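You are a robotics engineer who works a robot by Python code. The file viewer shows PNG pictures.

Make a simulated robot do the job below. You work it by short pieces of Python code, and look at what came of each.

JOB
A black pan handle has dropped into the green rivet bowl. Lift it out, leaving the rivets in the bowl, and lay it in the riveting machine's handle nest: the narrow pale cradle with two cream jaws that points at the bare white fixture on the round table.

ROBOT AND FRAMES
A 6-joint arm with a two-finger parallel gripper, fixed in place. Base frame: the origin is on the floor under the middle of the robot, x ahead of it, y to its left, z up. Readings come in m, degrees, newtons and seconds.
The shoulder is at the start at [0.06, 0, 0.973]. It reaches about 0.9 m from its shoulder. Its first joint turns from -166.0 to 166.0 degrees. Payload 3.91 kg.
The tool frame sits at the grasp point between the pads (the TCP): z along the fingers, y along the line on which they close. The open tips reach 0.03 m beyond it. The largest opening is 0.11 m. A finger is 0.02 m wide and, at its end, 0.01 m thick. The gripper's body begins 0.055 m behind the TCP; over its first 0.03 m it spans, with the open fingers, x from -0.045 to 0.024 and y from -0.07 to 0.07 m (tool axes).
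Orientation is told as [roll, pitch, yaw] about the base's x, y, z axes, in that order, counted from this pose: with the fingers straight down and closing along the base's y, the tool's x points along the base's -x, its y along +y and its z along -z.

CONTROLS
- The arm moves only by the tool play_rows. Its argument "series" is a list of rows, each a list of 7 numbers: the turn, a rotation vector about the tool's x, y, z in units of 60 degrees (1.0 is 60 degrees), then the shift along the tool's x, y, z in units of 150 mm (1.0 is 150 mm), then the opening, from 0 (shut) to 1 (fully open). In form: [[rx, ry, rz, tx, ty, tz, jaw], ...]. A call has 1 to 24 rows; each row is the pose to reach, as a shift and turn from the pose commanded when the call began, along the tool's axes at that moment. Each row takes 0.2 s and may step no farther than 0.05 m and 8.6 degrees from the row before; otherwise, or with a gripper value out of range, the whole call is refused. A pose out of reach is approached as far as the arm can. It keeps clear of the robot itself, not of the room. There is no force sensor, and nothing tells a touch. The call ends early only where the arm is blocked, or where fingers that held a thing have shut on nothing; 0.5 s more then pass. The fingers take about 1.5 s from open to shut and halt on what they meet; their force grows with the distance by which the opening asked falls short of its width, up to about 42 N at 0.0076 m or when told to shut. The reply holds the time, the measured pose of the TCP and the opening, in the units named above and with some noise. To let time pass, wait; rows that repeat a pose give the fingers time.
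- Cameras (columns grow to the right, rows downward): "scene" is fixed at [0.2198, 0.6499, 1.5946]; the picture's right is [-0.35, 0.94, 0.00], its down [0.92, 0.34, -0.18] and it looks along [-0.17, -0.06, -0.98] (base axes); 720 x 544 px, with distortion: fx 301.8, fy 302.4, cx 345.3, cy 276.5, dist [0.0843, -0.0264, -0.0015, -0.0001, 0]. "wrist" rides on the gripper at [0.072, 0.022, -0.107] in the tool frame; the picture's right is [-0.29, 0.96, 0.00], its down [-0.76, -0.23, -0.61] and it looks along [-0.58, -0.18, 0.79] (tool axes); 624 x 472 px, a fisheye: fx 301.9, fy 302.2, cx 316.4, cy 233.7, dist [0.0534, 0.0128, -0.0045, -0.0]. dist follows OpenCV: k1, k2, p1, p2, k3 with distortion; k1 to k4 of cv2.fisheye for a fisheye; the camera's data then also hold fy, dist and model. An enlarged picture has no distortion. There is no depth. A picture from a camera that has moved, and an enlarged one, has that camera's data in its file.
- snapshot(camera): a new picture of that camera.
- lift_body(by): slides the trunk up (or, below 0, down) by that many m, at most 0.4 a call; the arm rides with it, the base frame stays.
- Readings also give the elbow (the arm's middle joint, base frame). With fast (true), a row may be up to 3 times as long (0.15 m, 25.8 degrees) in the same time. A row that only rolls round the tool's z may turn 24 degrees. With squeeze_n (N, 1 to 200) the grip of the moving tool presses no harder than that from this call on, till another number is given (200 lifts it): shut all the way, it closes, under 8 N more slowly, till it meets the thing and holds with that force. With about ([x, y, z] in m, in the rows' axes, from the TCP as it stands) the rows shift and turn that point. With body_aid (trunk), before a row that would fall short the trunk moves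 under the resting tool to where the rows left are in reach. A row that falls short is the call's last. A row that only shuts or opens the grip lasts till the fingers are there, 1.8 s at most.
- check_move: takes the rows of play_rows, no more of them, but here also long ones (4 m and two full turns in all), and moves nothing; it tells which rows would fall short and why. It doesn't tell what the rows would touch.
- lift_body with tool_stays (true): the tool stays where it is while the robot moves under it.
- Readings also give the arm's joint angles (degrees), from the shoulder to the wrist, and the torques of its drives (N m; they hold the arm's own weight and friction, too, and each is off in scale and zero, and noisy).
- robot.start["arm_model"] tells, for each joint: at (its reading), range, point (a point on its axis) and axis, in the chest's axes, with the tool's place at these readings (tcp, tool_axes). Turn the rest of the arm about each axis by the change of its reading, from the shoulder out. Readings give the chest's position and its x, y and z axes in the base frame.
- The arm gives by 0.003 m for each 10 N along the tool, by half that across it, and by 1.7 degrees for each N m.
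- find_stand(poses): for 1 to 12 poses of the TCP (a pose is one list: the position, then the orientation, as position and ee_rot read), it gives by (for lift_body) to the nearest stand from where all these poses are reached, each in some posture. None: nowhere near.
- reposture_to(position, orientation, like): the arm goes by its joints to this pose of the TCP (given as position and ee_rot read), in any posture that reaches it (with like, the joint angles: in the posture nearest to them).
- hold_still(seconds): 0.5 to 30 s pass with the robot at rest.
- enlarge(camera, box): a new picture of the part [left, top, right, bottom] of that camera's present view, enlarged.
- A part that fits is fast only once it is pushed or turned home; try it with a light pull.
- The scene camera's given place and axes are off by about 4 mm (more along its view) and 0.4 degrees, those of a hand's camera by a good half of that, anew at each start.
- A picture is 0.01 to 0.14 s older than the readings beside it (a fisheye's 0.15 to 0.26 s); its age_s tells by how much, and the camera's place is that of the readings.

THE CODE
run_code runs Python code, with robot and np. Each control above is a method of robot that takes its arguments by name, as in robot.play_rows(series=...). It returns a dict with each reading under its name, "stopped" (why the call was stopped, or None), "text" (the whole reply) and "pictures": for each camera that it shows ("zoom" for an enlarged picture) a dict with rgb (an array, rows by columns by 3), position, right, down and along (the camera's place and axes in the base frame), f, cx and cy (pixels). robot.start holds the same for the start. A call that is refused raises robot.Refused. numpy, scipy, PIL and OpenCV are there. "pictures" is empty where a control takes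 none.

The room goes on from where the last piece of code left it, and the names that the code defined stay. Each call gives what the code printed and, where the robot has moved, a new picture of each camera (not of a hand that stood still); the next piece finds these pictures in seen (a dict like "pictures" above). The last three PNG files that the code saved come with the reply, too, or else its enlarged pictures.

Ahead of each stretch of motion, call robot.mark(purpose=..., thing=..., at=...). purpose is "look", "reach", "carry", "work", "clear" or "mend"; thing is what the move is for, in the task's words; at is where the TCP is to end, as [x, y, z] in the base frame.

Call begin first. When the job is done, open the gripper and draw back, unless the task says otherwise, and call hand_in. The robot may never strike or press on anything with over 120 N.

Request:
begin()

```text
The code runs in /workdir/runs/start0.
time: 0.0
position: [-0.0095, 0.326, 1.0798]
ee_rot: [-0.1, -0.1, 0.0]
finger_gap: 0.1101
joint angles: [-102.0, 4.6, 0.0, 89.5, 0.0, 85.9, 102.0]
joint torques: [-0.44, -7.48, 0.29, -6.36, 0.03, -0.06, 0.09]
elbow: [0.0626, -0.0017, 1.3419]
trunk travel left (down, up): [-0.413, 0.177]
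chest position: [-0.0016, 0.0005, 0.9731]
chest axes: [[1.0, 0.0, 0.0004], [0.0, 1.0, -0.001], [-0.0004, 0.001, 1.0]]
at 0 s; pictures: scene, wrist
```

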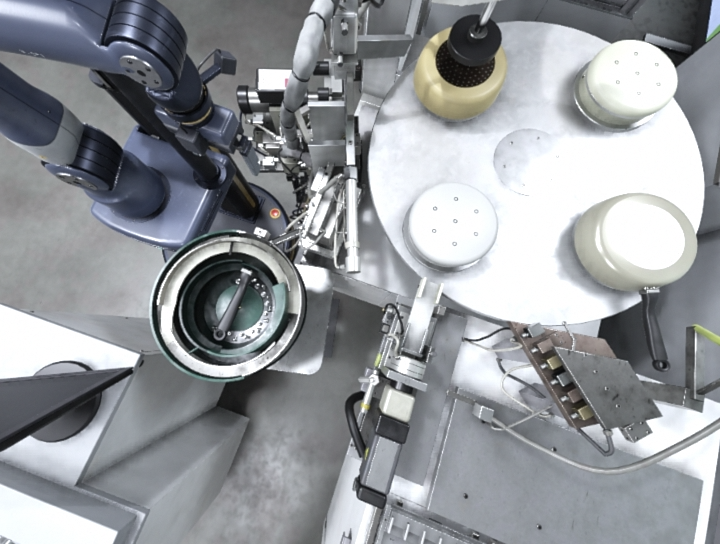

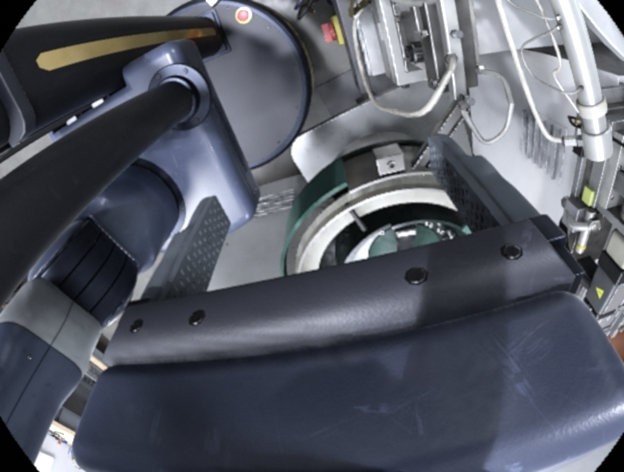

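```python
from PIL import Image
import json
print({k:v for k,v in robot.start.items() if k not in('pictures','text')})
S0=robot.start['pictures']
for k,v in S0.items(): print(k,{a:b for a,b in v.items() if a!='rgb'})
def zoom(cam,box,name):
    r=robot.enlarge(camera=cam,box=box)
    p=r['pictures']['zoom']
    Image.fromarray(p['rgb']).save(name)
    print(name,p['rgb'].shape,{a:b for a,b in p.items() if a!='rgb'})
    return p
zb=zoom('scene',[180,250,290,360],'zb.png')
zn=zoom('scene',[365,265,485,385],'zn.png')
zp=zoom('scene',[600,270,710,380],'zp.png')
```

```text
{'stopped': None, 'time': 0.0, 'position': [-0.0095, 0.326, 1.0798], 'ee_rot': [-0.1, -0.1, 0.0], 'finger_gap': 0.1101, 'joint angles': [-102.0, 4.6, 0.0, 89.5, 0.0, 85.9, 102.0], 'joint torques': [-0.44, -7.48, 0.29, -6.36, 0.03, -0.06, 0.09], 'elbow': [0.0626, -0.0017, 1.3419], 'trunk travel left (down, up)': [-0.413, 0.177], 'chest position': [-0.0016, 0.0005, 0.9731], 'chest axes': [[1.0, 0.0, 0.0004], [0.0, 1.0, -0.001], [-0.0004, 0.001, 1.0]], 'arm_model': {'at': [-102.02, 4.64, 0.0, 89.5, 0.0, 85.86, 102.02], 'range': [[-164.0, 164.0], [-84.0, 118.0], [0.0, 0.0], [2.0, 152.0], [-164.0, 164.0], [-115.0, 115.0], [-172.0, 172.0]], 'point': [[0.0603, -0.0008, -0.1655], [0.0604, -0.0009, 0.0001], [0.0586, 0.0076, 0.109], [0.0606, -0.0018, 0.3654], [0.0387, 0.1011, 0.3278], [-0.0087, 0.324, 0.3115], [-0.0088, 0.324, 0.2415]], 'axis': [[-0.0004, 0.001, -1.0], [-0.9781, -0.2082, 0.0002], [0.0, 0.0, 0.0], [-0.9781, -0.2082, 0.0002], [-0.2077, 0.9756, -0.0712], [-0.9781, -0.2082, 0.0001], [-0.0004, 0.001, -1.0]], 'slides': [False, False, False, False, False, False, False], 'tcp': [-0.0088, 0.3242, 0.1065], 'tool_axes': [[-1.0, -0.0001, 0.0004], [-0.0001, 1.0, 0.001], [-0.0004, 0.001, -1.0]]}}
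scene {'position': array([0.2198, 0.6499, 1.5946]), 'right': array([-0.3458,  0.9383,  0.    ]), 'down': array([ 0.9225,  0.34  , -0.1827]), 'along': array([-0.1715, -0.0632, -0.9832]), 'f': 301.8, 'cx': 345.3, 'cy': 276.5, 'fy': 302.4, 'dist': array([ 0.0843, -0.0264, -0.0015, -0.0001,  0.    ]), 'model': 'radial', 'age_s': 0.024}
wrist {'position': array([-0.0816,  0.3494,  1.186 ]), 'right': array([2.921e-01, 9.564e-01, 5.000e-04]), 'down': array([ 0.7585, -0.232 ,  0.6089]), 'along': array([ 0.5825, -0.1775, -0.7932]), 'f': 301.9, 'cx': 316.4, 'cy': 233.7, 'fy': 302.2, 'dist': array([ 0.0534,  0.0128, -0.0045, -0.    ]), 'model': 'fisheye', 'age_s': 0.188}
zb.png (546, 720, 3) {'position': array([0.2198, 0.6499, 1.5946]), 'right': array([-0.3458,  0.9383,  0.    ]), 'down': array([ 0.9225,  0.34  , -0.1827]), 'along': array([-0.1715, -0.0632, -0.9832]), 'f': 1512.9, 'cx': 902.7, 'cy': 131.7, 'age_s': 0.024}
zn.png (546, 720, 3) {'position': array([0.2198, 0.6499, 1.5946]), 'right': array([-0.3458,  0.9383,  0.    ]), 'down': array([ 0.9225,  0.34  , -0.1827]), 'along': array([-0.1715, -0.0632, -0.9832]), 'f': 1388.1, 'cx': -1.1, 'cy': 52.7, 'age_s': 0.024}
zp.png (546, 720, 3) {'position': array([0.2198, 0.6499, 1.5946]), 'right': array([-0.3458,  0.9383,  0.    ]), 'down': array([ 0.9225,  0.34  , -0.1827]), 'along': array([-0.1715, -0.0632, -0.9832]), 'f': 1572.7, 'cx': -1140.3, 'cy': 30.6, 'age_s': 0.024}
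at 0 s; pictures: zb.png, zn.png, zp.png
```

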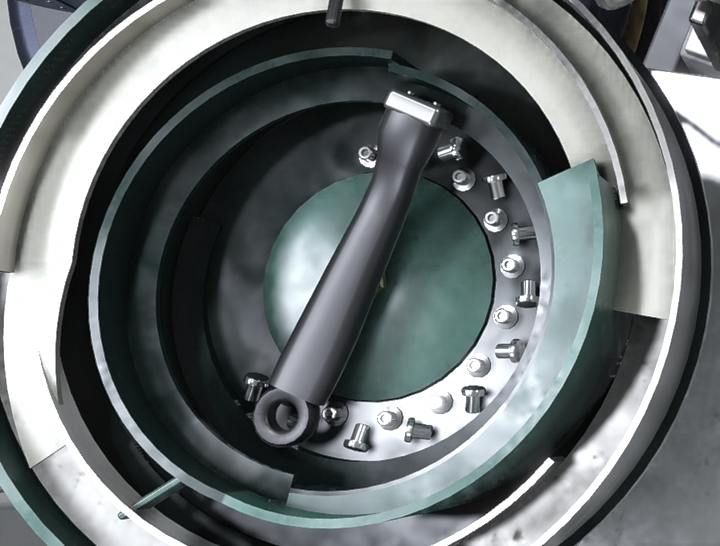

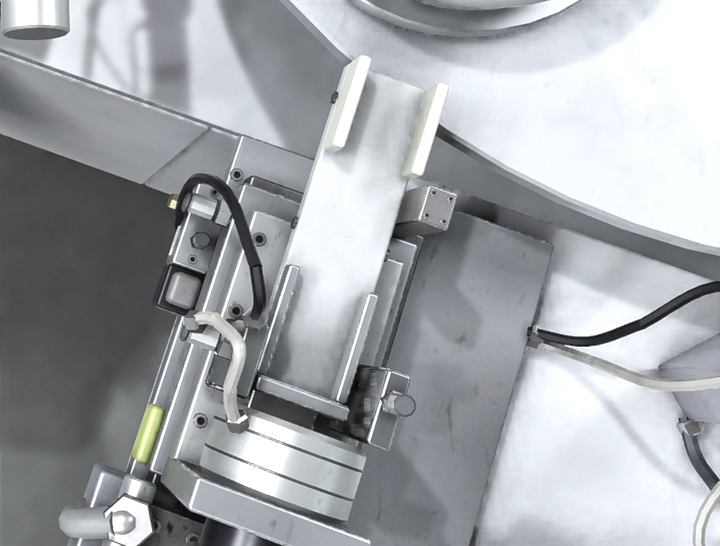

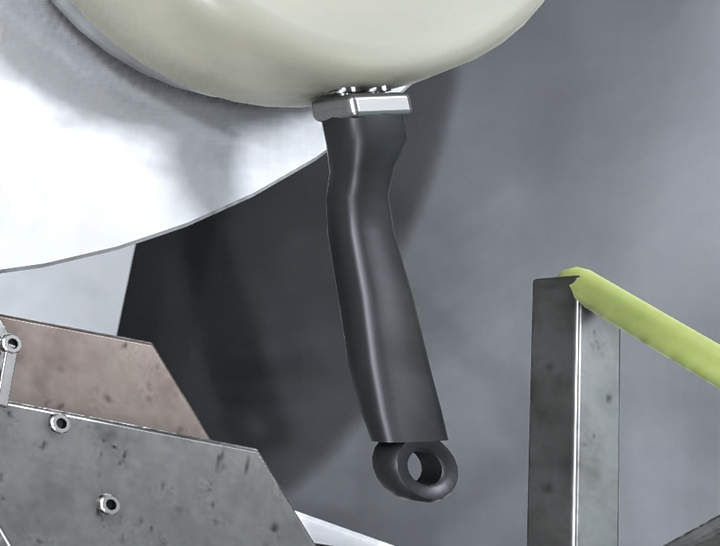

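```python
import cv2
from scipy.spatial.transform import Rotation as Rot
def ray(p,uv):
    uv=np.array(uv,float).reshape(-1,1,2)
    K=np.array([[p['f'],0,p['cx']],[0,p.get('fy',p['f']),p['cy']],[0,0,1]])
    m=p.get('model')
    if m=='fisheye': n=cv2.fisheye.undistortPoints(uv,K,np.array(p['dist'],float))
    elif m=='radial': n=cv2.undistortPoints(uv,K,np.array(p['dist'],float))
    else: n=cv2.undistortPoints(uv,K,None)
    n=n.reshape(-1,2)
    d=n[:,:1]*p['right']+n[:,1:]*p['down']+p['along']
    d=d/np.linalg.norm(d,axis=1,keepdims=True)
    return d[0] if len(d)==1 else d
def proj(p,X):
    X=np.array(X,float).reshape(-1,3)-p['position']
    c=np.stack([X@p['right'],X@p['down'],X@p['along']],1)
    K=np.array([[p['f'],0,p['cx']],[0,p.get('fy',p['f']),p['cy']],[0,0,1]])
    m=p.get('model')
    if m=='fisheye': u,_=cv2.fisheye.projectPoints(c.reshape(-1,1,3),np.zeros(3),np.zeros(3),K,np.array(p['dist'],float))
    else: u,_=cv2.projectPoints(c,np.zeros(3),np.zeros(3),K,np.array(p['dist'],float) if m=='radial' else None)
    u=u.reshape(-1,2)
    return u[0] if len(u)==1 else u
def atz(p,uv,z):
    d=ray(p,uv); o=p['position']
    return o+d*((z-o[2])/d[2])
def tri(obs):
    A=np.zeros((3,3));b=np.zeros(3)
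    for p,uv in obs:
        d=ray(p,uv);M=np.eye(3)-np.outer(d,d);A+=M;b+=M@p['position']
    X=np.linalg.solve(A,b)
    res=[np.linalg.norm(np.cross(X-p['position'],ray(p,uv))) for p,uv in obs]
    return X.round(4),np.round(res,4)
zw=zoom('wrist',[320,130,480,280],'zw.png')
zb2=zoom('scene',[140,215,340,395],'zb2.png')
zm=zoom('scene',[180,20,500,330],'zm.png')
```

```text
zw.png (624, 624, 3) {'position': array([-0.0816,  0.3494,  1.186 ]), 'right': array([2.921e-01, 9.564e-01, 5.000e-04]), 'down': array([ 0.7585, -0.232 ,  0.6089]), 'along': array([ 0.5825, -0.1775, -0.7932]), 'f': 1040.0, 'cx': -12.7, 'cy': 426.1, 'age_s': 0.188}
zb2.png (546, 720, 3) {'position': array([0.2198, 0.6499, 1.5946]), 'right': array([-0.3458,  0.9383,  0.    ]), 'down': array([ 0.9225,  0.34  , -0.1827]), 'along': array([-0.1715, -0.0632, -0.9832]), 'f': 925.6, 'cx': 673.1, 'cy': 187.4, 'age_s': 0.024}
zm.png (546, 720, 3) {'position': array([0.2198, 0.6499, 1.5946]), 'right': array([-0.3458,  0.9383,  0.    ]), 'down': array([ 0.9225,  0.34  , -0.1827]), 'along': array([-0.1715, -0.0632, -0.9832]), 'f': 554.0, 'cx': 369.1, 'cy': 448.5, 'age_s': 0.024}
at 0 s; pictures: zw.png, zb2.png, zm.png
```

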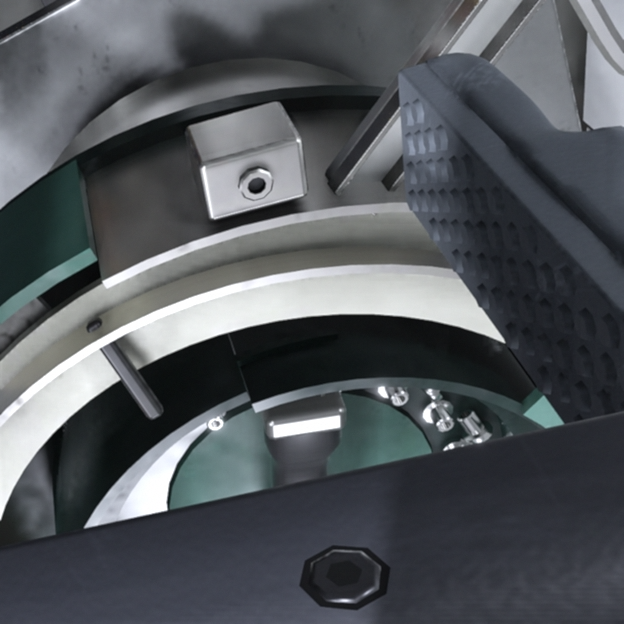

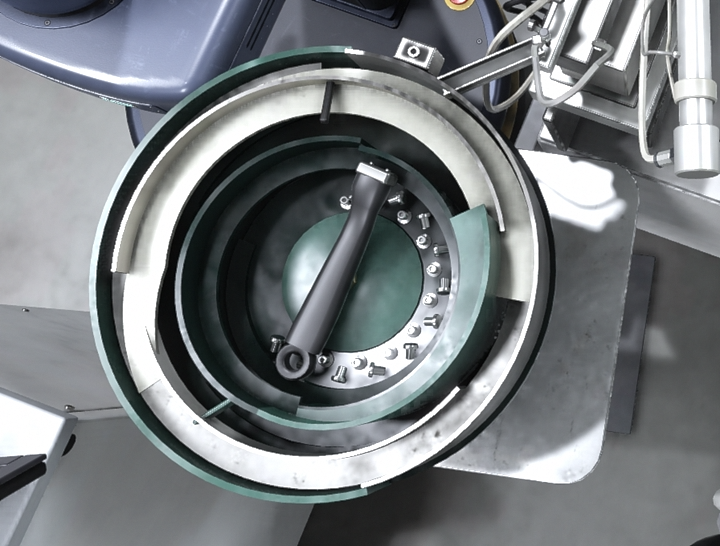

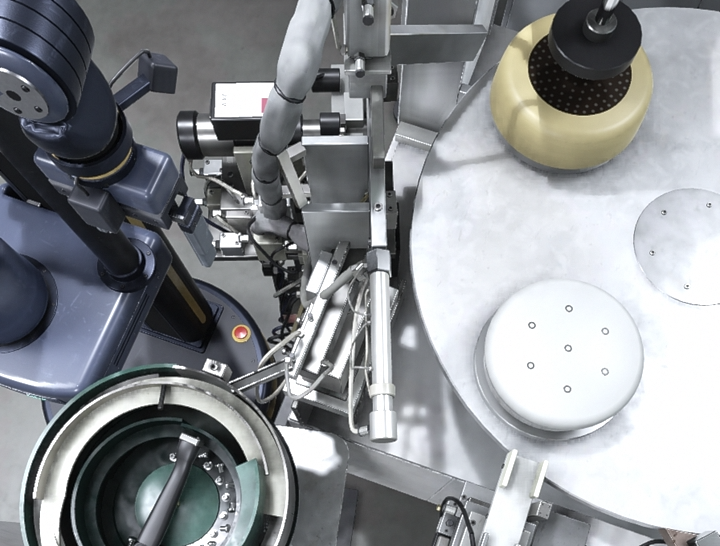

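```python
print('nut',tri([(zw,(256,184)),(zb2,(413,49))]))
print('bracket',tri([(zw,(306,426)),(zb,(410,107))]))
print('brL',tri([(zw,(273,431)),(zb,(388,97))]))
print('brR',tri([(zw,(340,421)),(zb,(433,116))]))
print('pin end',tri([(zw,(154,413)),(zb,(333,24))]))
print('step',tri([(zw,(254,408)),(zb,(389,66))]))
for z in [0.7,0.75,0.8,0.85,0.9,0.95]:
    print(z,atz(zb,(282,417),z).round(3),atz(zb,(410,107),z).round(3),'nest',atz(zn,(398,83),z).round(3),atz(zn,(305,395),z).round(3))
```

```text
nut (array([0.0648, 0.3826, 0.9078]), array([0.0047, 0.0047]))
bracket (array([0.1653, 0.388 , 0.8982]), array([0.0043, 0.0043]))
brL (array([0.1645, 0.3765, 0.8979]), array([0.0045, 0.0045]))
brR (array([0.1657, 0.3997, 0.8989]), array([0.0039, 0.0039]))
pin end (array([0.1419, 0.3385, 0.9006]), array([0.0039, 0.0039]))
step (array([0.1509, 0.3715, 0.8998]), array([0.0043, 0.0043]))
0.7 [0.347 0.312 0.7  ] [0.152 0.308 0.7  ] nest [-0.007  0.844  0.7  ] [0.202 0.848 0.7  ]
0.75 [0.34  0.331 0.75 ] [0.156 0.327 0.75 ] nest [0.005 0.833 0.75 ] [0.203 0.837 0.75 ]
0.8 [0.332 0.35  0.8  ] [0.16  0.346 0.8  ] nest [0.018 0.822 0.8  ] [0.204 0.826 0.8  ]
0.85 [0.325 0.369 0.85 ] [0.164 0.366 0.85 ] nest [0.031 0.811 0.85 ] [0.205 0.815 0.85 ]
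0.9 [0.318 0.388 0.9  ] [0.167 0.385 0.9  ] nest [0.043 0.8   0.9  ] [0.206 0.804 0.9  ]
0.95 [0.311 0.407 0.95 ] [0.171 0.404 0.95 ] nest [0.056 0.79  0.95 ] [0.207 0.793 0.95 ]
at 0 s; pictures: none, as the robot has not moved
```

```python
zw2=zoom('wrist',[500,110,624,300],'zw2.png')
zn2=zoom('scene',[320,240,480,460],'zn2.png')
zw3=zoom('wrist',[330,0,624,200],'zw3.png')
for z in [0.85,0.9,0.95,1.0]:
    c=atz(zn,(350,235),z)
    for roll in [0,15,20,25,30,35,40,45]:
        try:
            r=robot.find_stand(poses=[[c[0],c[1]-0.02*np.sin(np.radians(roll)),z+0.03,roll,0,0]])
            print(z,c.round(3),roll,r['text'][:150].replace('\n',' | '))
        except Exception as e: print(e)
```

```text
zw2.png (624, 624, 3) {'position': array([-0.0816,  0.3494,  1.186 ]), 'right': array([2.921e-01, 9.564e-01, 5.000e-04]), 'down': array([ 0.7585, -0.232 ,  0.6089]), 'along': array([ 0.5825, -0.1775, -0.7932]), 'f': 665.7, 'cx': -429.2, 'cy': 413.2, 'age_s': 0.188}
zn2.png (546, 720, 3) {'position': array([0.2198, 0.6499, 1.5946]), 'right': array([-0.3458,  0.9383,  0.    ]), 'down': array([ 0.9225,  0.34  , -0.1827]), 'along': array([-0.1715, -0.0632, -0.9832]), 'f': 766.5, 'cx': 223.7, 'cy': 92.2, 'age_s': 0.024}
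zw3.png (624, 624, 3) {'position': array([-0.0816,  0.3494,  1.186 ]), 'right': array([2.921e-01, 9.564e-01, 5.000e-04]), 'down': array([ 0.7585, -0.232 ,  0.6089]), 'along': array([ 0.5825, -0.1775, -0.7932]), 'f': 297.2, 'cx': -13.6, 'cy': 637.2, 'age_s': 0.188}
0.85 [0.118 0.812 0.85 ] 0 by: None
0.85 [0.118 0.812 0.85 ] 15 by: None
0.85 [0.118 0.812 0.85 ] 20 by: None
0.85 [0.118 0.812 0.85 ] 25 by: None
0.85 [0.118 0.812 0.85 ] 30 by: None
0.85 [0.118 0.812 0.85 ] 35 by: None
0.85 [0.118 0.812 0.85 ] 40 by: None
0.85 [0.118 0.812 0.85 ] 45 by: 0.0
0.9 [0.125 0.801 0.9  ] 0 by: None
0.9 [0.125 0.801 0.9  ] 15 by: None
0.9 [0.125 0.801 0.9  ] 20 by: None
0.9 [0.125 0.801 0.9  ] 25 by: None
0.9 [0.125 0.801 0.9  ] 30 by: None
0.9 [0.125 0.801 0.9  ] 35 by: None
0.9 [0.125 0.801 0.9  ] 40 by: 0.1
0.9 [0.125 0.801 0.9  ] 45 by: 0.1
0.95 [0.132 0.79  0.95 ] 0 by: None
0.95 [0.132 0.79  0.95 ] 15 by: None
0.95 [0.132 0.79  0.95 ] 20 by: None
0.95 [0.132 0.79  0.95 ] 25 by: None
0.95 [0.132 0.79  0.95 ] 30 by: None
0.95 [0.132 0.79  0.95 ] 35 by: None
0.95 [0.132 0.79  0.95 ] 40 by: 0.1
0.95 [0.132 0.79  0.95 ] 45 by: 0.1
1.0 [0.138 0.779 1.   ] 0 by: None
1.0 [0.138 0.779 1.   ] 15 by: None
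1.0 [0.138 0.779 1.   ] 20 by: None
1.0 [0.138 0.779 1.   ] 25 by: None
1.0 [0.138 0.779 1.   ] 30 by: None
1.0 [0.138 0.779 1.   ] 35 by: None
1.0 [0.138 0.779 1.   ] 40 by: 0.1
1.0 [0.138 0.779 1.   ] 45 by: 0.1
at 0 s; pictures: scene, wrist, zw2.png, zn2.png, zw3.png
```

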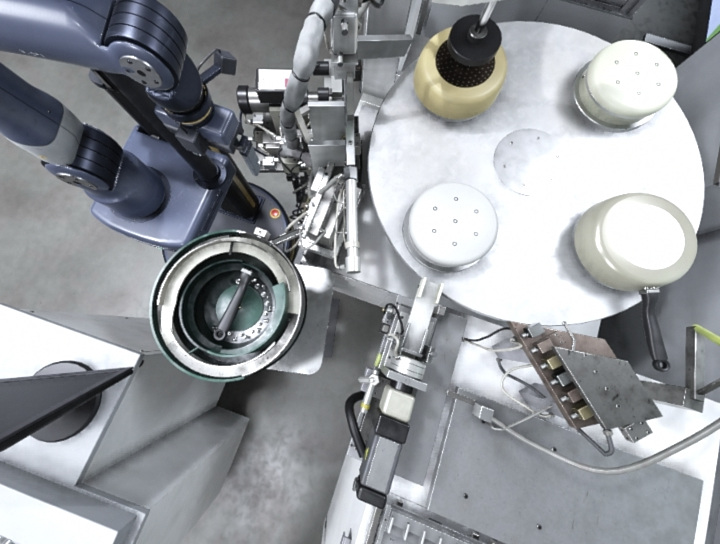

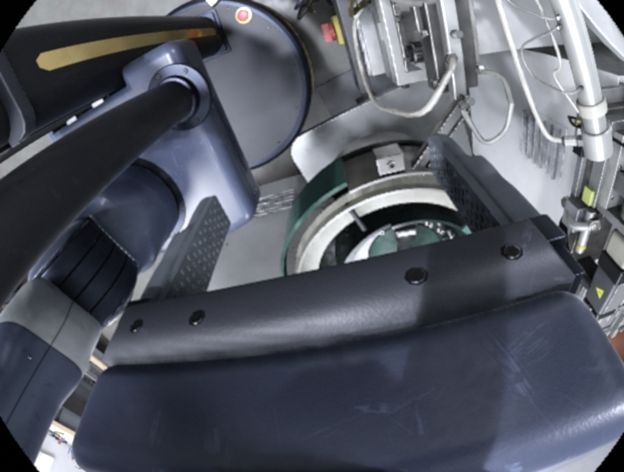

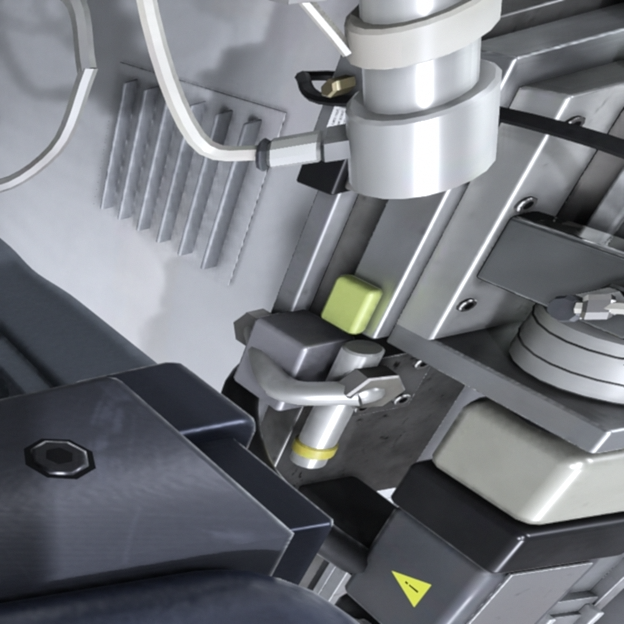

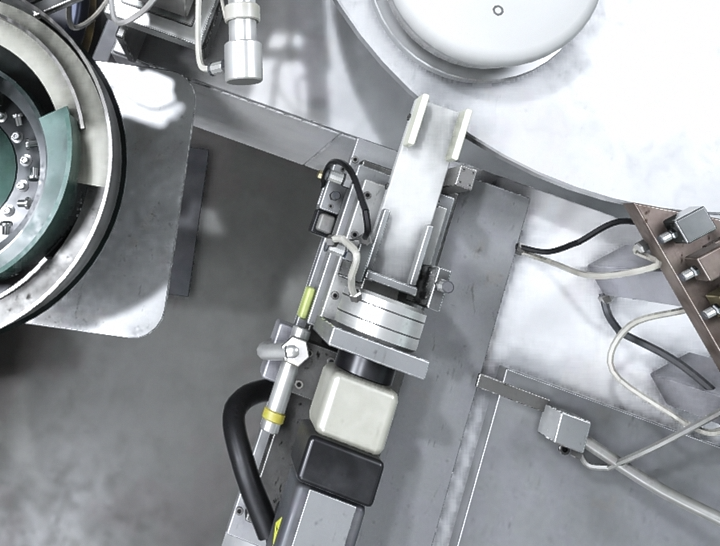

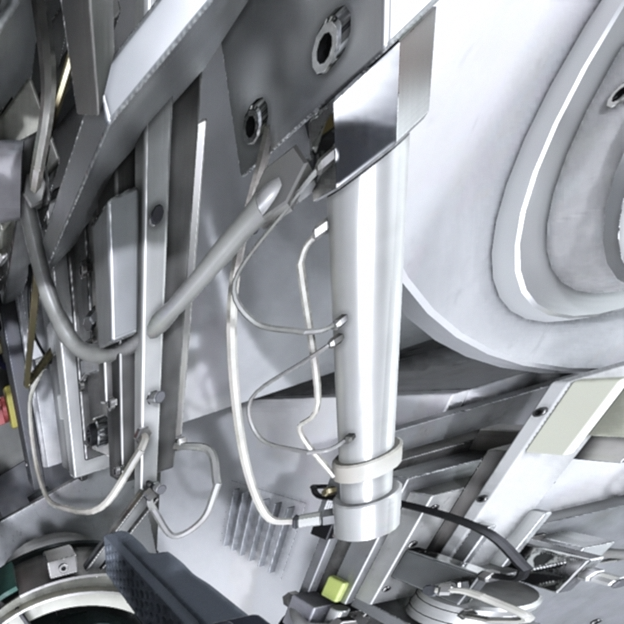

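```python
print('screw',tri([(zw3,(541,412)),(zn,(333,97))]))
print('cyl end',tri([(zw2,(424,185)),(zn2,(244,80))]))
print('cyl fitting',tri([(zw2,(263,154)),(zn2,(211,68))]))
print('yellow ring',tri([(zw2,(315,450)),(zn2,(273,416))]))
print('screw a',tri([(zw2,(466,304)),(zn,(200,421))]))
print('screw b',tri([(zw2,(526,205)),(zn,(238,311))]))
print('screw c',tri([(zw2,(576,121)),(zn,(259,239))]))
zw4=zoom('wrist',[560,20,624,200],'zw4.png')
zw5=zoom('wrist',[600,20,624,200],'zw5.png')
```

```text
screw (array([0.0545, 0.7765, 0.8835]), array([0.0037, 0.0037]))
cyl end (array([0.0886, 0.6218, 0.9431]), array([0.0017, 0.0017]))
cyl fitting (array([0.0799, 0.5898, 0.9098]), array([0.0042, 0.0042]))
yellow ring (array([0.3581, 0.7524, 0.8365]), array([0.0025, 0.0025]))
screw a (array([0.2337, 0.7685, 0.8578]), array([0.0035, 0.0035]))
screw b (array([0.1745, 0.7686, 0.8592]), array([0.0029, 0.0029]))
screw c (array([0.1342, 0.7678, 0.8595]), array([0.0042, 0.0042]))
zw4.png (624, 624, 3) {'position': array([-0.0816,  0.3494,  1.186 ]), 'right': array([2.921e-01, 9.564e-01, 5.000e-04]), 'down': array([ 0.7585, -0.232 ,  0.6089]), 'along': array([ 0.5825, -0.1775, -0.7932]), 'f': 310.8, 'cx': -42.8, 'cy': 666.5, 'age_s': 0.188}
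zw5.png (624, 624, 3) {'position': array([-0.0816,  0.3494,  1.186 ]), 'right': array([2.921e-01, 9.564e-01, 5.000e-04]), 'down': array([ 0.7585, -0.232 ,  0.6089]), 'along': array([ 0.5825, -0.1775, -0.7932]), 'f': 312.7, 'cx': -46.7, 'cy': 670.4, 'age_s': 0.188}
at 0 s; pictures: zw4.png, zw5.png
```

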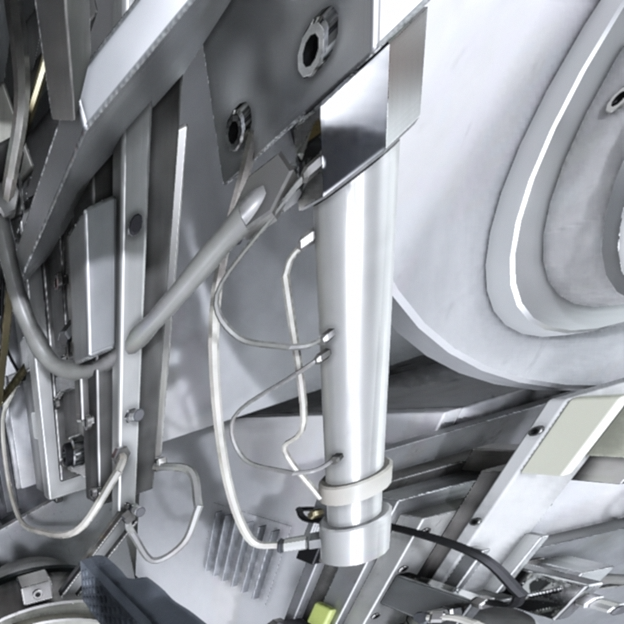

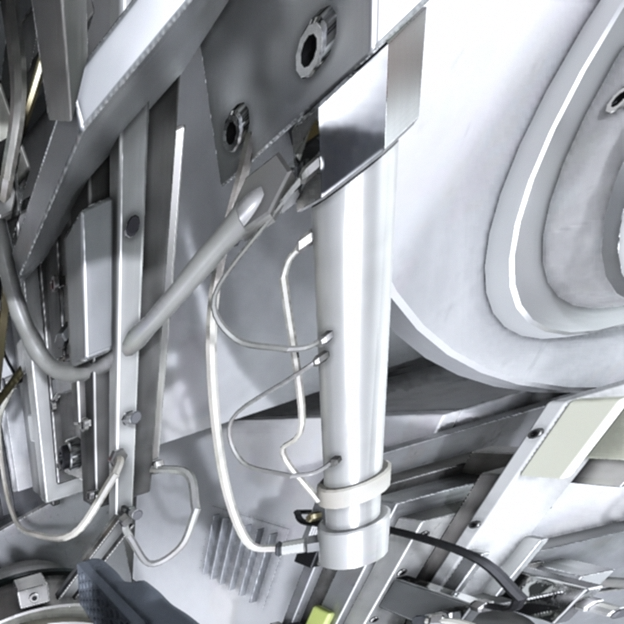

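```python
R0=np.array([[-1,0,0],[0,1,0],[0,0,-1.]]).T
def Rof(rpy): return Rot.from_euler('xyz',rpy,degrees=True).as_matrix()@R0
cmdP=np.array(robot.start['position']); cmdR=Rof([0,0,0])
def row(P,R,gap,P0=None,Rc=None):
    P0=cmdP if P0 is None else P0; Rc=cmdR if Rc is None else Rc
    rv=Rot.from_matrix(Rc.T@R).as_rotvec(degrees=True)/60
    t=Rc.T@(np.array(P)-P0)/0.15
    return [float(x) for x in (*rv,*t,min(1,max(0,gap/0.11)))]
for roll in [26,28,30,32,34,36,38]:
    R=Rof([roll,0,0]); P=np.array([0.12,0.803,0.905])-0.022*R[:,2]
    r=robot.check_move(series=[row([0.22,0.35,1.03],R,0.05),row(P-0.08*R[:,2],R,0.05),row(P,R,0.05)])
    print(roll,P.round(3),r['text'][:600])
zh1=zoom('scene',[225,258,275,308],'zh1.png')
zh2=zoom('scene',[200,300,250,350],'zh2.png')
```

```text
26 [0.12  0.793 0.925] would fall short: row 3 (row 3: joint 3 at its end (1 is at the shoulder); short by 0.081 m and 0.0 degrees; no clear posture reaches the last pose from here; it does with the tool turned by [30.0, 0.0, 0.0] degrees about the base axes; with body_aid the robot looks for a place from which the rows are in reach)
28 [0.12  0.793 0.924] would fall short: row 3 (row 3: joint 3 at its end (1 is at the shoulder); short by 0.038 m and 0.0 degrees; the last pose is in reach with the trunk moved by 0.1 m; with body_aid the robot looks for a place from which the rows are in reach)
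30 [0.12  0.792 0.924] would fall short: row 3 (row 3: joint 3 at its end (1 is at the shoulder); short by 0.01 m and 0.0 degrees; the last pose is in reach with the trunk moved by 0.05 m; with body_aid the robot looks for a place from which the rows are in reach)
32 [0.12  0.791 0.924] every row is in reach
34 [0.12  0.791 0.923] every row is in reach
36 [0.12  0.79  0.923] every row is in reach
38 [0.12  0.789 0.922] every row is in reach
zh1.png (546, 720, 3) {'position': array([0.2198, 0.6499, 1.5946]), 'right': array([-0.3458,  0.9383,  0.    ]), 'down': array([ 0.9225,  0.34  , -0.1827]), 'along': array([-0.1715, -0.0632, -0.9832]), 'f': 3322.0, 'cx': 1398.8, 'cy': 201.6, 'age_s': 0.024}
zh2.png (546, 720, 3) {'position': array([0.2198, 0.6499, 1.5946]), 'right': array([-0.3458,  0.9383,  0.    ]), 'down': array([ 0.9225,  0.34  , -0.1827]), 'along': array([-0.1715, -0.0632, -0.9832]), 'f': 3332.7, 'cx': 1668.4, 'cy': -255.3, 'age_s': 0.024}
at 0 s; pictures: scene, wrist, zh1.png, zh2.png
```

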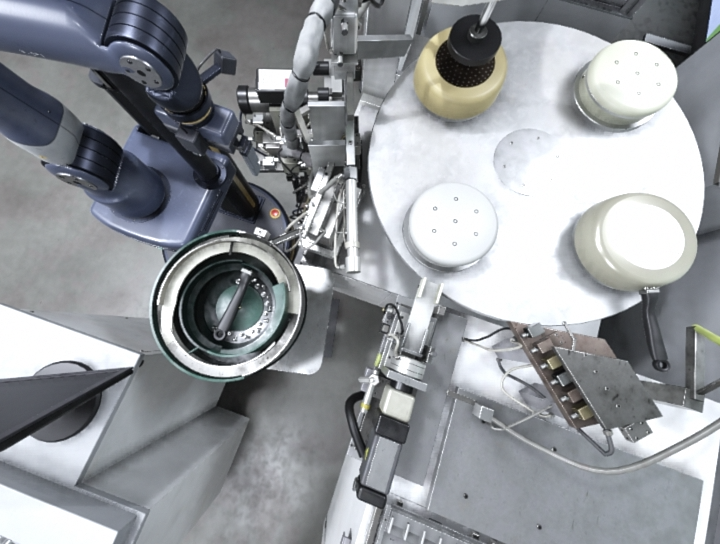

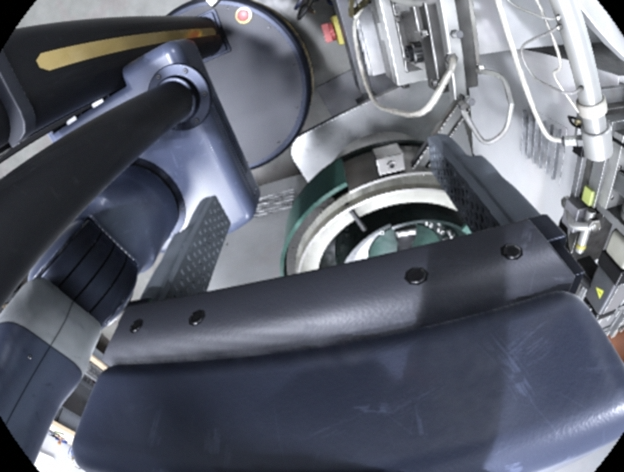

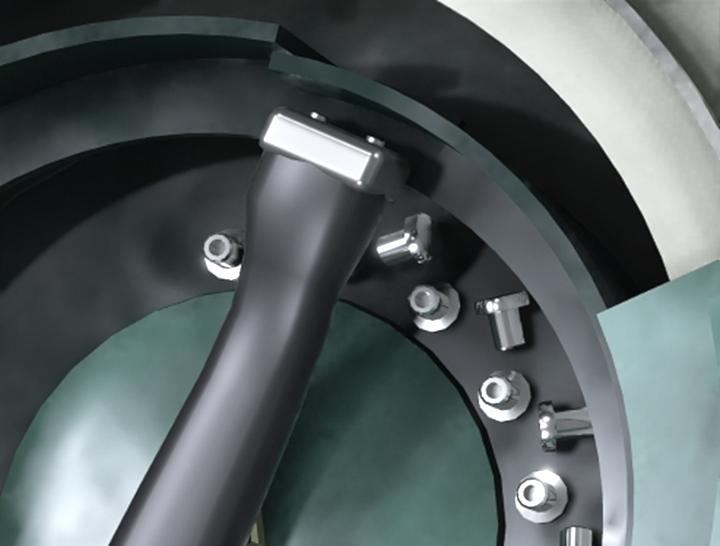

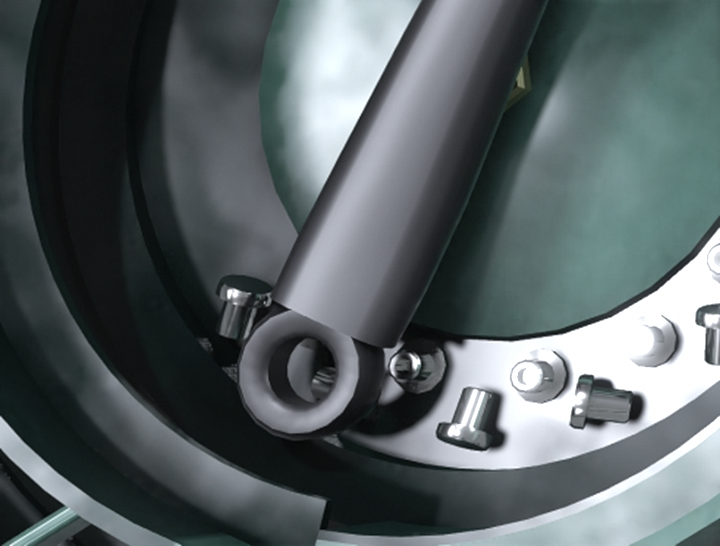

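```python
zn_a=zoom('scene',[405,270,455,320],'zn_a.png')
zn_b=zoom('scene',[390,315,445,370],'zn_b.png')
zg0=zoom('scene',[210,125,275,190],'zg0.png')
rs=[robot.snapshot(camera='wrist') for i in range(3)]
print(rs[0]['text'])
W0=rs[0]['pictures']['wrist']
for r in rs: print(r.get('position'),r['pictures']['wrist']['position'])
for z in (0.88,0.89,0.90):
    print(z,'handle front',atz(zh1,(335,128),z).round(4),'ring end',atz(zh2,(278,433),z).round(4),'nest',atz(zn,(398,83),z).round(4),atz(zn,(307,388),z).round(4))
```

```text
zn_a.png (546, 720, 3) {'position': array([0.2198, 0.6499, 1.5946]), 'right': array([-0.3458,  0.9383,  0.    ]), 'down': array([ 0.9225,  0.34  , -0.1827]), 'along': array([-0.1715, -0.0632, -0.9832]), 'f': 3316.7, 'cx': -563.5, 'cy': 70.9, 'age_s': 0.024}
zn_b.png (546, 720, 3) {'position': array([0.2198, 0.6499, 1.5946]), 'right': array([-0.3458,  0.9383,  0.    ]), 'down': array([ 0.9225,  0.34  , -0.1827]), 'along': array([-0.1715, -0.0632, -0.9832]), 'f': 3025.8, 'cx': -357.4, 'cy': -382.0, 'age_s': 0.024}
zg0.png (546, 720, 3) {'position': array([0.2198, 0.6499, 1.5946]), 'right': array([-0.3458,  0.9383,  0.    ]), 'down': array([ 0.9225,  0.34  , -0.1827]), 'along': array([-0.1715, -0.0632, -0.9832]), 'f': 2609.9, 'cx': 1229.5, 'cy': 1276.1, 'age_s': 0.024}
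taken
None [-0.0816  0.3494  1.186 ]
None [-0.0816  0.3494  1.186 ]
None [-0.0816  0.3494  1.186 ]
0.88 handle front [0.1605 0.379  0.88  ] ring end [0.3341 0.3808 0.88  ] nest [0.0383 0.8048 0.88  ] [0.2021 0.8079 0.88  ]
0.89 handle front [0.1614 0.3828 0.89  ] ring end [0.3325 0.3846 0.89  ] nest [0.0408 0.8026 0.89  ] [0.2024 0.8057 0.89  ]
0.9 handle front [0.1622 0.3866 0.9   ] ring end [0.3309 0.3883 0.9   ] nest [0.0433 0.8005 0.9   ] [0.2026 0.8035 0.9   ]
at 0 s; pictures: zn_a.png, zn_b.png, zg0.png
```

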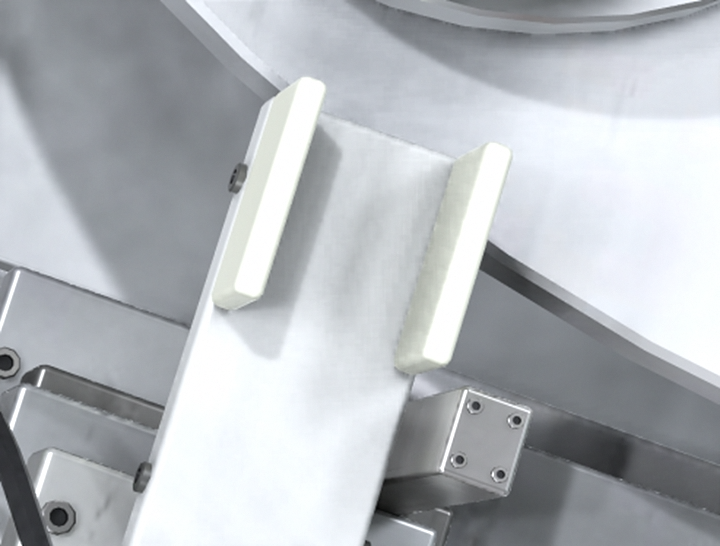

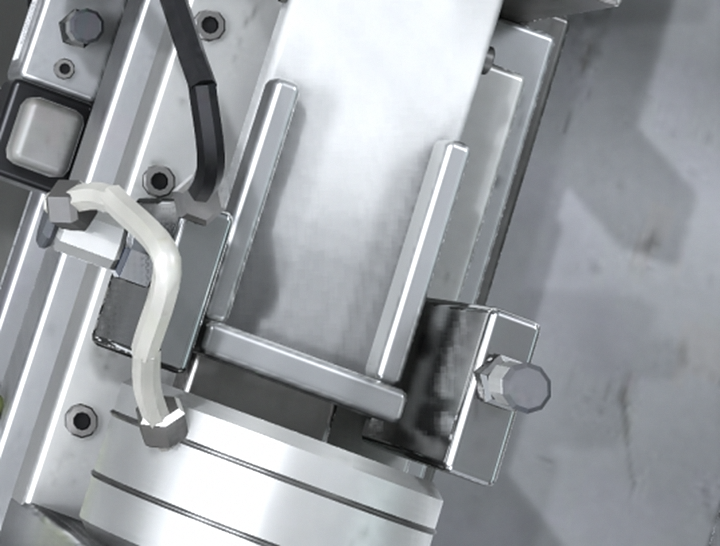

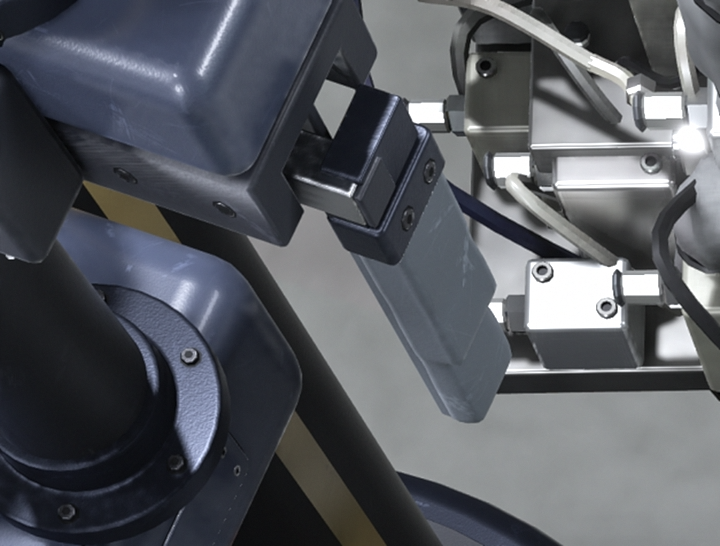

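```python
from scipy.optimize import least_squares
from scipy.interpolate import CubicSpline, PchipInterpolator
AM=robot.start['arm_model']; chest=np.array([-0.001,0.0005,0.9731])
def fk(q,ch=None):
    ch=chest if ch is None else ch
    T=np.eye(4); pts=[]
    for i in range(7):
        a=np.array(AM['axis'][i]);p=np.array(AM['point'][i])
        pts.append(T[:3,:3]@p+T[:3,3]+ch)
        if i==2: continue
        R=Rot.from_rotvec(a/np.linalg.norm(a)*np.radians(q[i]-AM['at'][i])).as_matrix()
        M=np.eye(4);M[:3,:3]=R;M[:3,3]=p-R@p;T=T@M
    return T[:3,:3]@np.array(AM['tcp'])+T[:3,3]+ch, T[:3,:3]@np.array(AM['tool_axes']).T, pts
def ik(P,R,q0,ch=None):
    def f(q):
        p,r,_=fk(q,ch); return np.r_[(p-P)*10,Rot.from_matrix(r.T@R).as_rotvec(),q[2]*0.01]
    s=least_squares(f,q0); return s.x,np.linalg.norm(s.fun)
def path(way,n,ease=True):
    # way: list of [x,y,z,roll,pitch,yaw,gap]; smooth curve through them
    W=np.array(way,float)
    d=np.linalg.norm(np.diff(W[:,:3],axis=0),axis=1)+0.002*np.linalg.norm(np.diff(W[:,3:6],axis=0),axis=1)+1e-6
    s=np.r_[0,np.cumsum(d)];s/=s[-1]
    c=PchipInterpolator(s,W)
    t=np.arange(1,n+1)/n
    u=0.5-0.5*np.cos(np.pi*t) if ease else t
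    return c(u)
cur=np.array([-0.0098,0.3255,1.0797,0,0,0,0.11])
def rows_of(pp): return [row(p[:3],Rof(p[3:6]),p[6],cur[:3],Rof(cur[3:6])) for p in pp]
LOG=[]
def play(pp,**kw):
    global cur
    r=robot.play_rows(series=rows_of(pp),**kw)
    print(r['text']); LOG.append(r)
    cur=np.array(pp[-1]); print('commanded',cur.round(4))
    return r
def jpath(pp,q0,ch=None):
    q=np.array(q0,float)
    for p in pp:
        q,e=ik(p[:3],Rof(p[3:6]),q,ch); print(p.round(3),q.round(0),round(e,4))
    return q
np.set_printoptions(suppress=True,linewidth=160)
pp=path([cur,[0.13,0.32,1.06,18,0,0,0.08],[0.24,0.316,0.998,32,0,0,0.055]],12)
q=jpath(pp,robot.start['joint angles'])
p2=path([pp[-1],[0.24,0.374,0.902,32,0,0,0.055]],4); q=jpath(p2,q)
p3=path([p2[-1],[0.24,0.374,1.0,32,0,0,0.02],[0.21,0.58,1.04,32,0,0,0.02],[0.12,0.76,0.99,32,0,0,0.02],[0.115,0.792,0.92,32,0,0,0.02]],14); q=jpath(p3,q)
print(robot.check_move(series=rows_of(pp))['text'])
```

```text
[-0.005  0.325  1.08   0.605  0.     0.     0.109] [-101.    4.    0.   90.   -0.   85.  101.] 0.0
[0.009 0.325 1.079 2.368 0.    0.    0.106] [-99.   3.   0.  91.  -0.  84.  99.] 0.0
[0.03  0.324 1.078 5.135 0.    0.    0.102] [-96.   1.  -0.  94.  -1.  81.  96.] 0.0
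[0.057 0.323 1.074 8.674 0.    0.    0.096] [-90.  -1.   0.  97.  -0.  76.  90.] 0.0
[ 0.089  0.322  1.069 12.697  0.     0.     0.089] [-84.  -3.  -0. 100.   1.  71.  84.] 0.0
[ 0.121  0.32   1.062 16.897  0.     0.     0.082] [-77.  -5.  -0. 103.   4.  66.  76.] 0.0
[ 0.153  0.319  1.053 20.977  0.     0.     0.075] [-69.  -5.   0. 105.   8.  60.  66.] 0.0
[ 0.182  0.318  1.038 24.671  0.     0.     0.068] [-62.  -4.  -0. 108.  14.  55.  56.] 0.0
[ 0.207  0.317  1.023 27.762  0.     0.     0.063] [-57.  -2.  -0. 110.  19.  50.  47.] 0.0
[ 0.225  0.317  1.01  30.08   0.     0.     0.059] [-52.  -0.  -0. 112.  25.  47.  39.] 0.0
[ 0.236  0.316  1.001 31.515  0.     0.     0.056] [-50.   1.   0. 112.  28.  45.  33.] 0.0
[ 0.24   0.316  0.998 32.     0.     0.     0.055] [-49.   2.   0. 113.  30.  44.  31.] 0.0
[ 0.24   0.324  0.984 32.     0.     0.     0.055] [-50.   4.   0. 113.  31.  41.  31.] 0.0
[ 0.24   0.345  0.95  32.     0.     0.     0.055] [-53.  10.   0. 114.  34.  35.  28.] 0.0
[ 0.24   0.366  0.916 32.     0.     0.     0.055] [-55.  17.  -0. 113.  40.  28.  23.] 0.0
[ 0.24   0.374  0.902 32.     0.     0.     0.055] [-56.  20.   0. 113.  42.  26.  21.] 0.0
[ 0.24   0.374  0.911 32.     0.     0.     0.051] [-56.  19.  -0. 112.  40.  28.  23.] 0.0
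[ 0.24   0.374  0.939 32.     0.     0.     0.041] [-56.  15.   0. 111.  34.  32.  30.] 0.0
[ 0.24   0.374  0.978 32.     0.     0.     0.026] [-56.  11.  -0. 107.  29.  38.  37.] 0.0
[ 0.24   0.376  1.005 32.     0.     0.     0.02 ] [-56.   9.  -0. 104.  26.  43.  41.] 0.0
[ 0.236  0.413  1.021 32.     0.     0.     0.02 ] [-60.  12.   0.  98.  22.  44.  48.] 0.0
[ 0.226  0.487  1.034 32.     0.     0.     0.02 ] [-66.  20.   0.  85.  17.  46.  58.] 0.0
[ 0.213  0.568  1.04  32.     0.     0.     0.02 ] [-72.  31.  -0.  70.  13.  50.  66.] 0.0
[ 0.19   0.631  1.036 32.     0.     0.     0.02 ] [-76.  39.  -0.  56.   9.  53.  73.] 0.0
[ 0.155  0.692  1.022 32.     0.     0.     0.02 ] [-81.  49.   0.  42.   6.  57.  79.] 0.0
[ 0.128  0.738  1.004 32.     0.     0.     0.02 ] [-84.  59.  -0.  28.   4.  62.  83.] 0.0
[ 0.119  0.766  0.983 32.     0.     0.     0.02 ] [-85.  67.   0.  15.   3.  66.  84.] 0.0
[ 0.116  0.782  0.952 32.     0.     0.     0.02 ] [-85.  73.   0.   9.   3.  66.  85.] 0.0
[ 0.115  0.79   0.928 32.     0.     0.     0.02 ] [-85.  76.  -0.   6.   3.  66.  85.] 0.0
[ 0.115  0.792  0.92  32.     0.     0.     0.02 ] [-85.  78.  -0.   5.   3.  65.  85.] 0.0
every row is in reach
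at 0 s; pictures: scene, wrist
```

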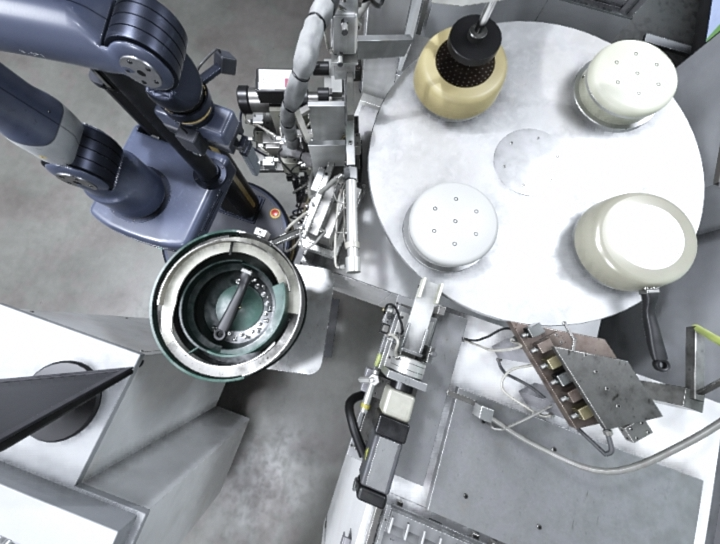

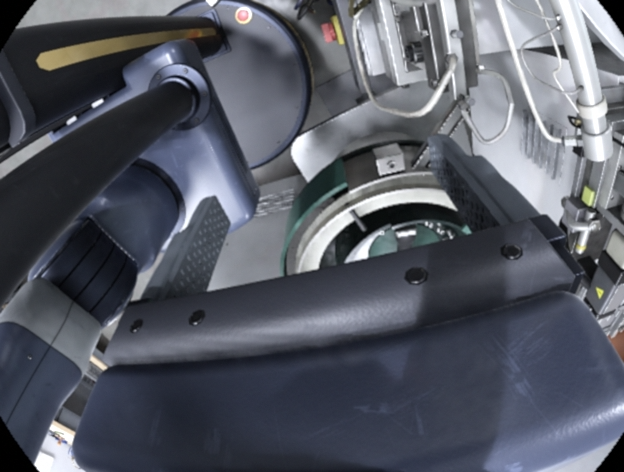

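```python
pp=path([cur,[0.13,0.32,1.06,19,0,0,0.08],[0.243,0.316,0.995,33,0,0,0.055]],12)
robot.mark(purpose='reach',thing='black pan handle',at=[0.243,0.374,0.902])
r=play(pp)
W1=robot.snapshot(camera='wrist')['pictures']['wrist']
w1z=zoom('wrist',[200,60,440,300],'w1z.png')
```

```text
time: 2.9
position: [0.2438, 0.317, 0.9942]
ee_rot: [32.8, 0.0, -0.2]
finger_gap: 0.0557
joint angles: [-48.1, 2.3, 0.0, 113.2, 31.7, 43.5, 29.1]
joint torques: [-0.27, -5.49, 0.23, -5.6, 0.53, -0.41, 0.06]
elbow: [0.05, -0.0121, 1.3368]
joints allow a turn about the tool's z of: [140.0, -200.0]
trunk travel left (down, up): [-0.413, 0.177]
chest position: [-0.0013, 0.0003, 0.9731]
chest axes: [[1.0, 0.0, 0.0001], [0.0, 1.0, -0.0008], [-0.0001, 0.0008, 1.0]]
commanded [ 0.243  0.316  0.995 33.     0.     0.     0.055]
w1z.png (624, 624, 3) {'position': array([0.1715, 0.2781, 1.0966]), 'right': array([0.2942, 0.8029, 0.5185]), 'down': array([ 0.7579, -0.5265,  0.3852]), 'along': array([ 0.5824,  0.2797, -0.7633]), 'f': 677.7, 'cx': 301.4, 'cy': 459.0, 'age_s': 0.19}
at 3 s; pictures: scene, wrist, w1z.png
```

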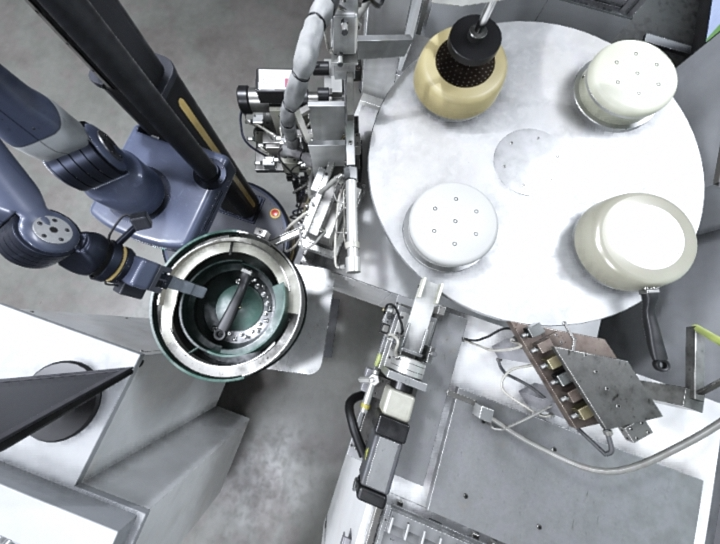

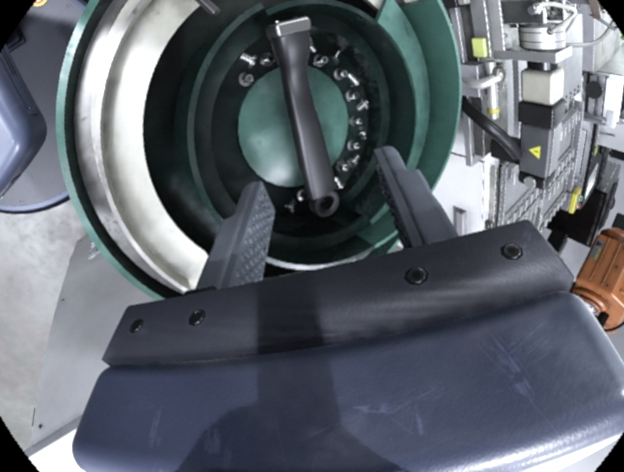

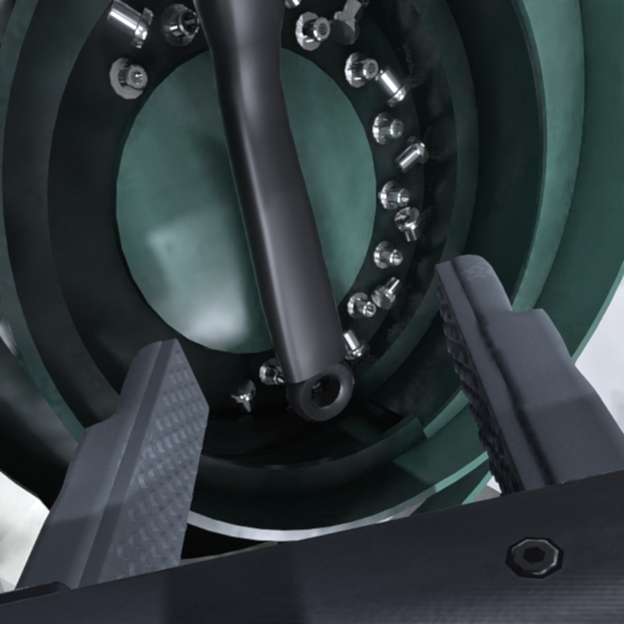

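```python
def bright(p,name,g=0.6):
    Image.fromarray((255*(p['rgb']/255.)**g).astype(np.uint8)).save(name)
w1a=zoom('wrist',[240,0,350,110],'w1a.png'); bright(w1a,'w1a.png')
w1b=zoom('wrist',[270,130,370,230],'w1b.png'); bright(w1b,'w1b.png')
w1c=zoom('wrist',[180,0,420,240],'w1c.png'); bright(w1c,'w1c.png')
```

```text
w1a.png (624, 624, 3) {'position': array([0.1715, 0.2781, 1.0966]), 'right': array([0.2942, 0.8029, 0.5185]), 'down': array([ 0.7579, -0.5265,  0.3852]), 'along': array([ 0.5824,  0.2797, -0.7633]), 'f': 1202.0, 'cx': 417.9, 'cy': 1141.0, 'age_s': 0.19}
w1b.png (624, 624, 3) {'position': array([0.1715, 0.2781, 1.0966]), 'right': array([0.2942, 0.8029, 0.5185]), 'down': array([ 0.7579, -0.5265,  0.3852]), 'along': array([ 0.5824,  0.2797, -0.7633]), 'f': 1804.5, 'cx': 288.9, 'cy': 645.6, 'age_s': 0.19}
w1c.png (624, 624, 3) {'position': array([0.1715, 0.2781, 1.0966]), 'right': array([0.2942, 0.8029, 0.5185]), 'down': array([ 0.7579, -0.5265,  0.3852]), 'along': array([ 0.5824,  0.2797, -0.7633]), 'f': 611.8, 'cx': 358.8, 'cy': 610.4, 'age_s': 0.19}
at 3 s; pictures: w1a.png, w1b.png, w1c.png
```

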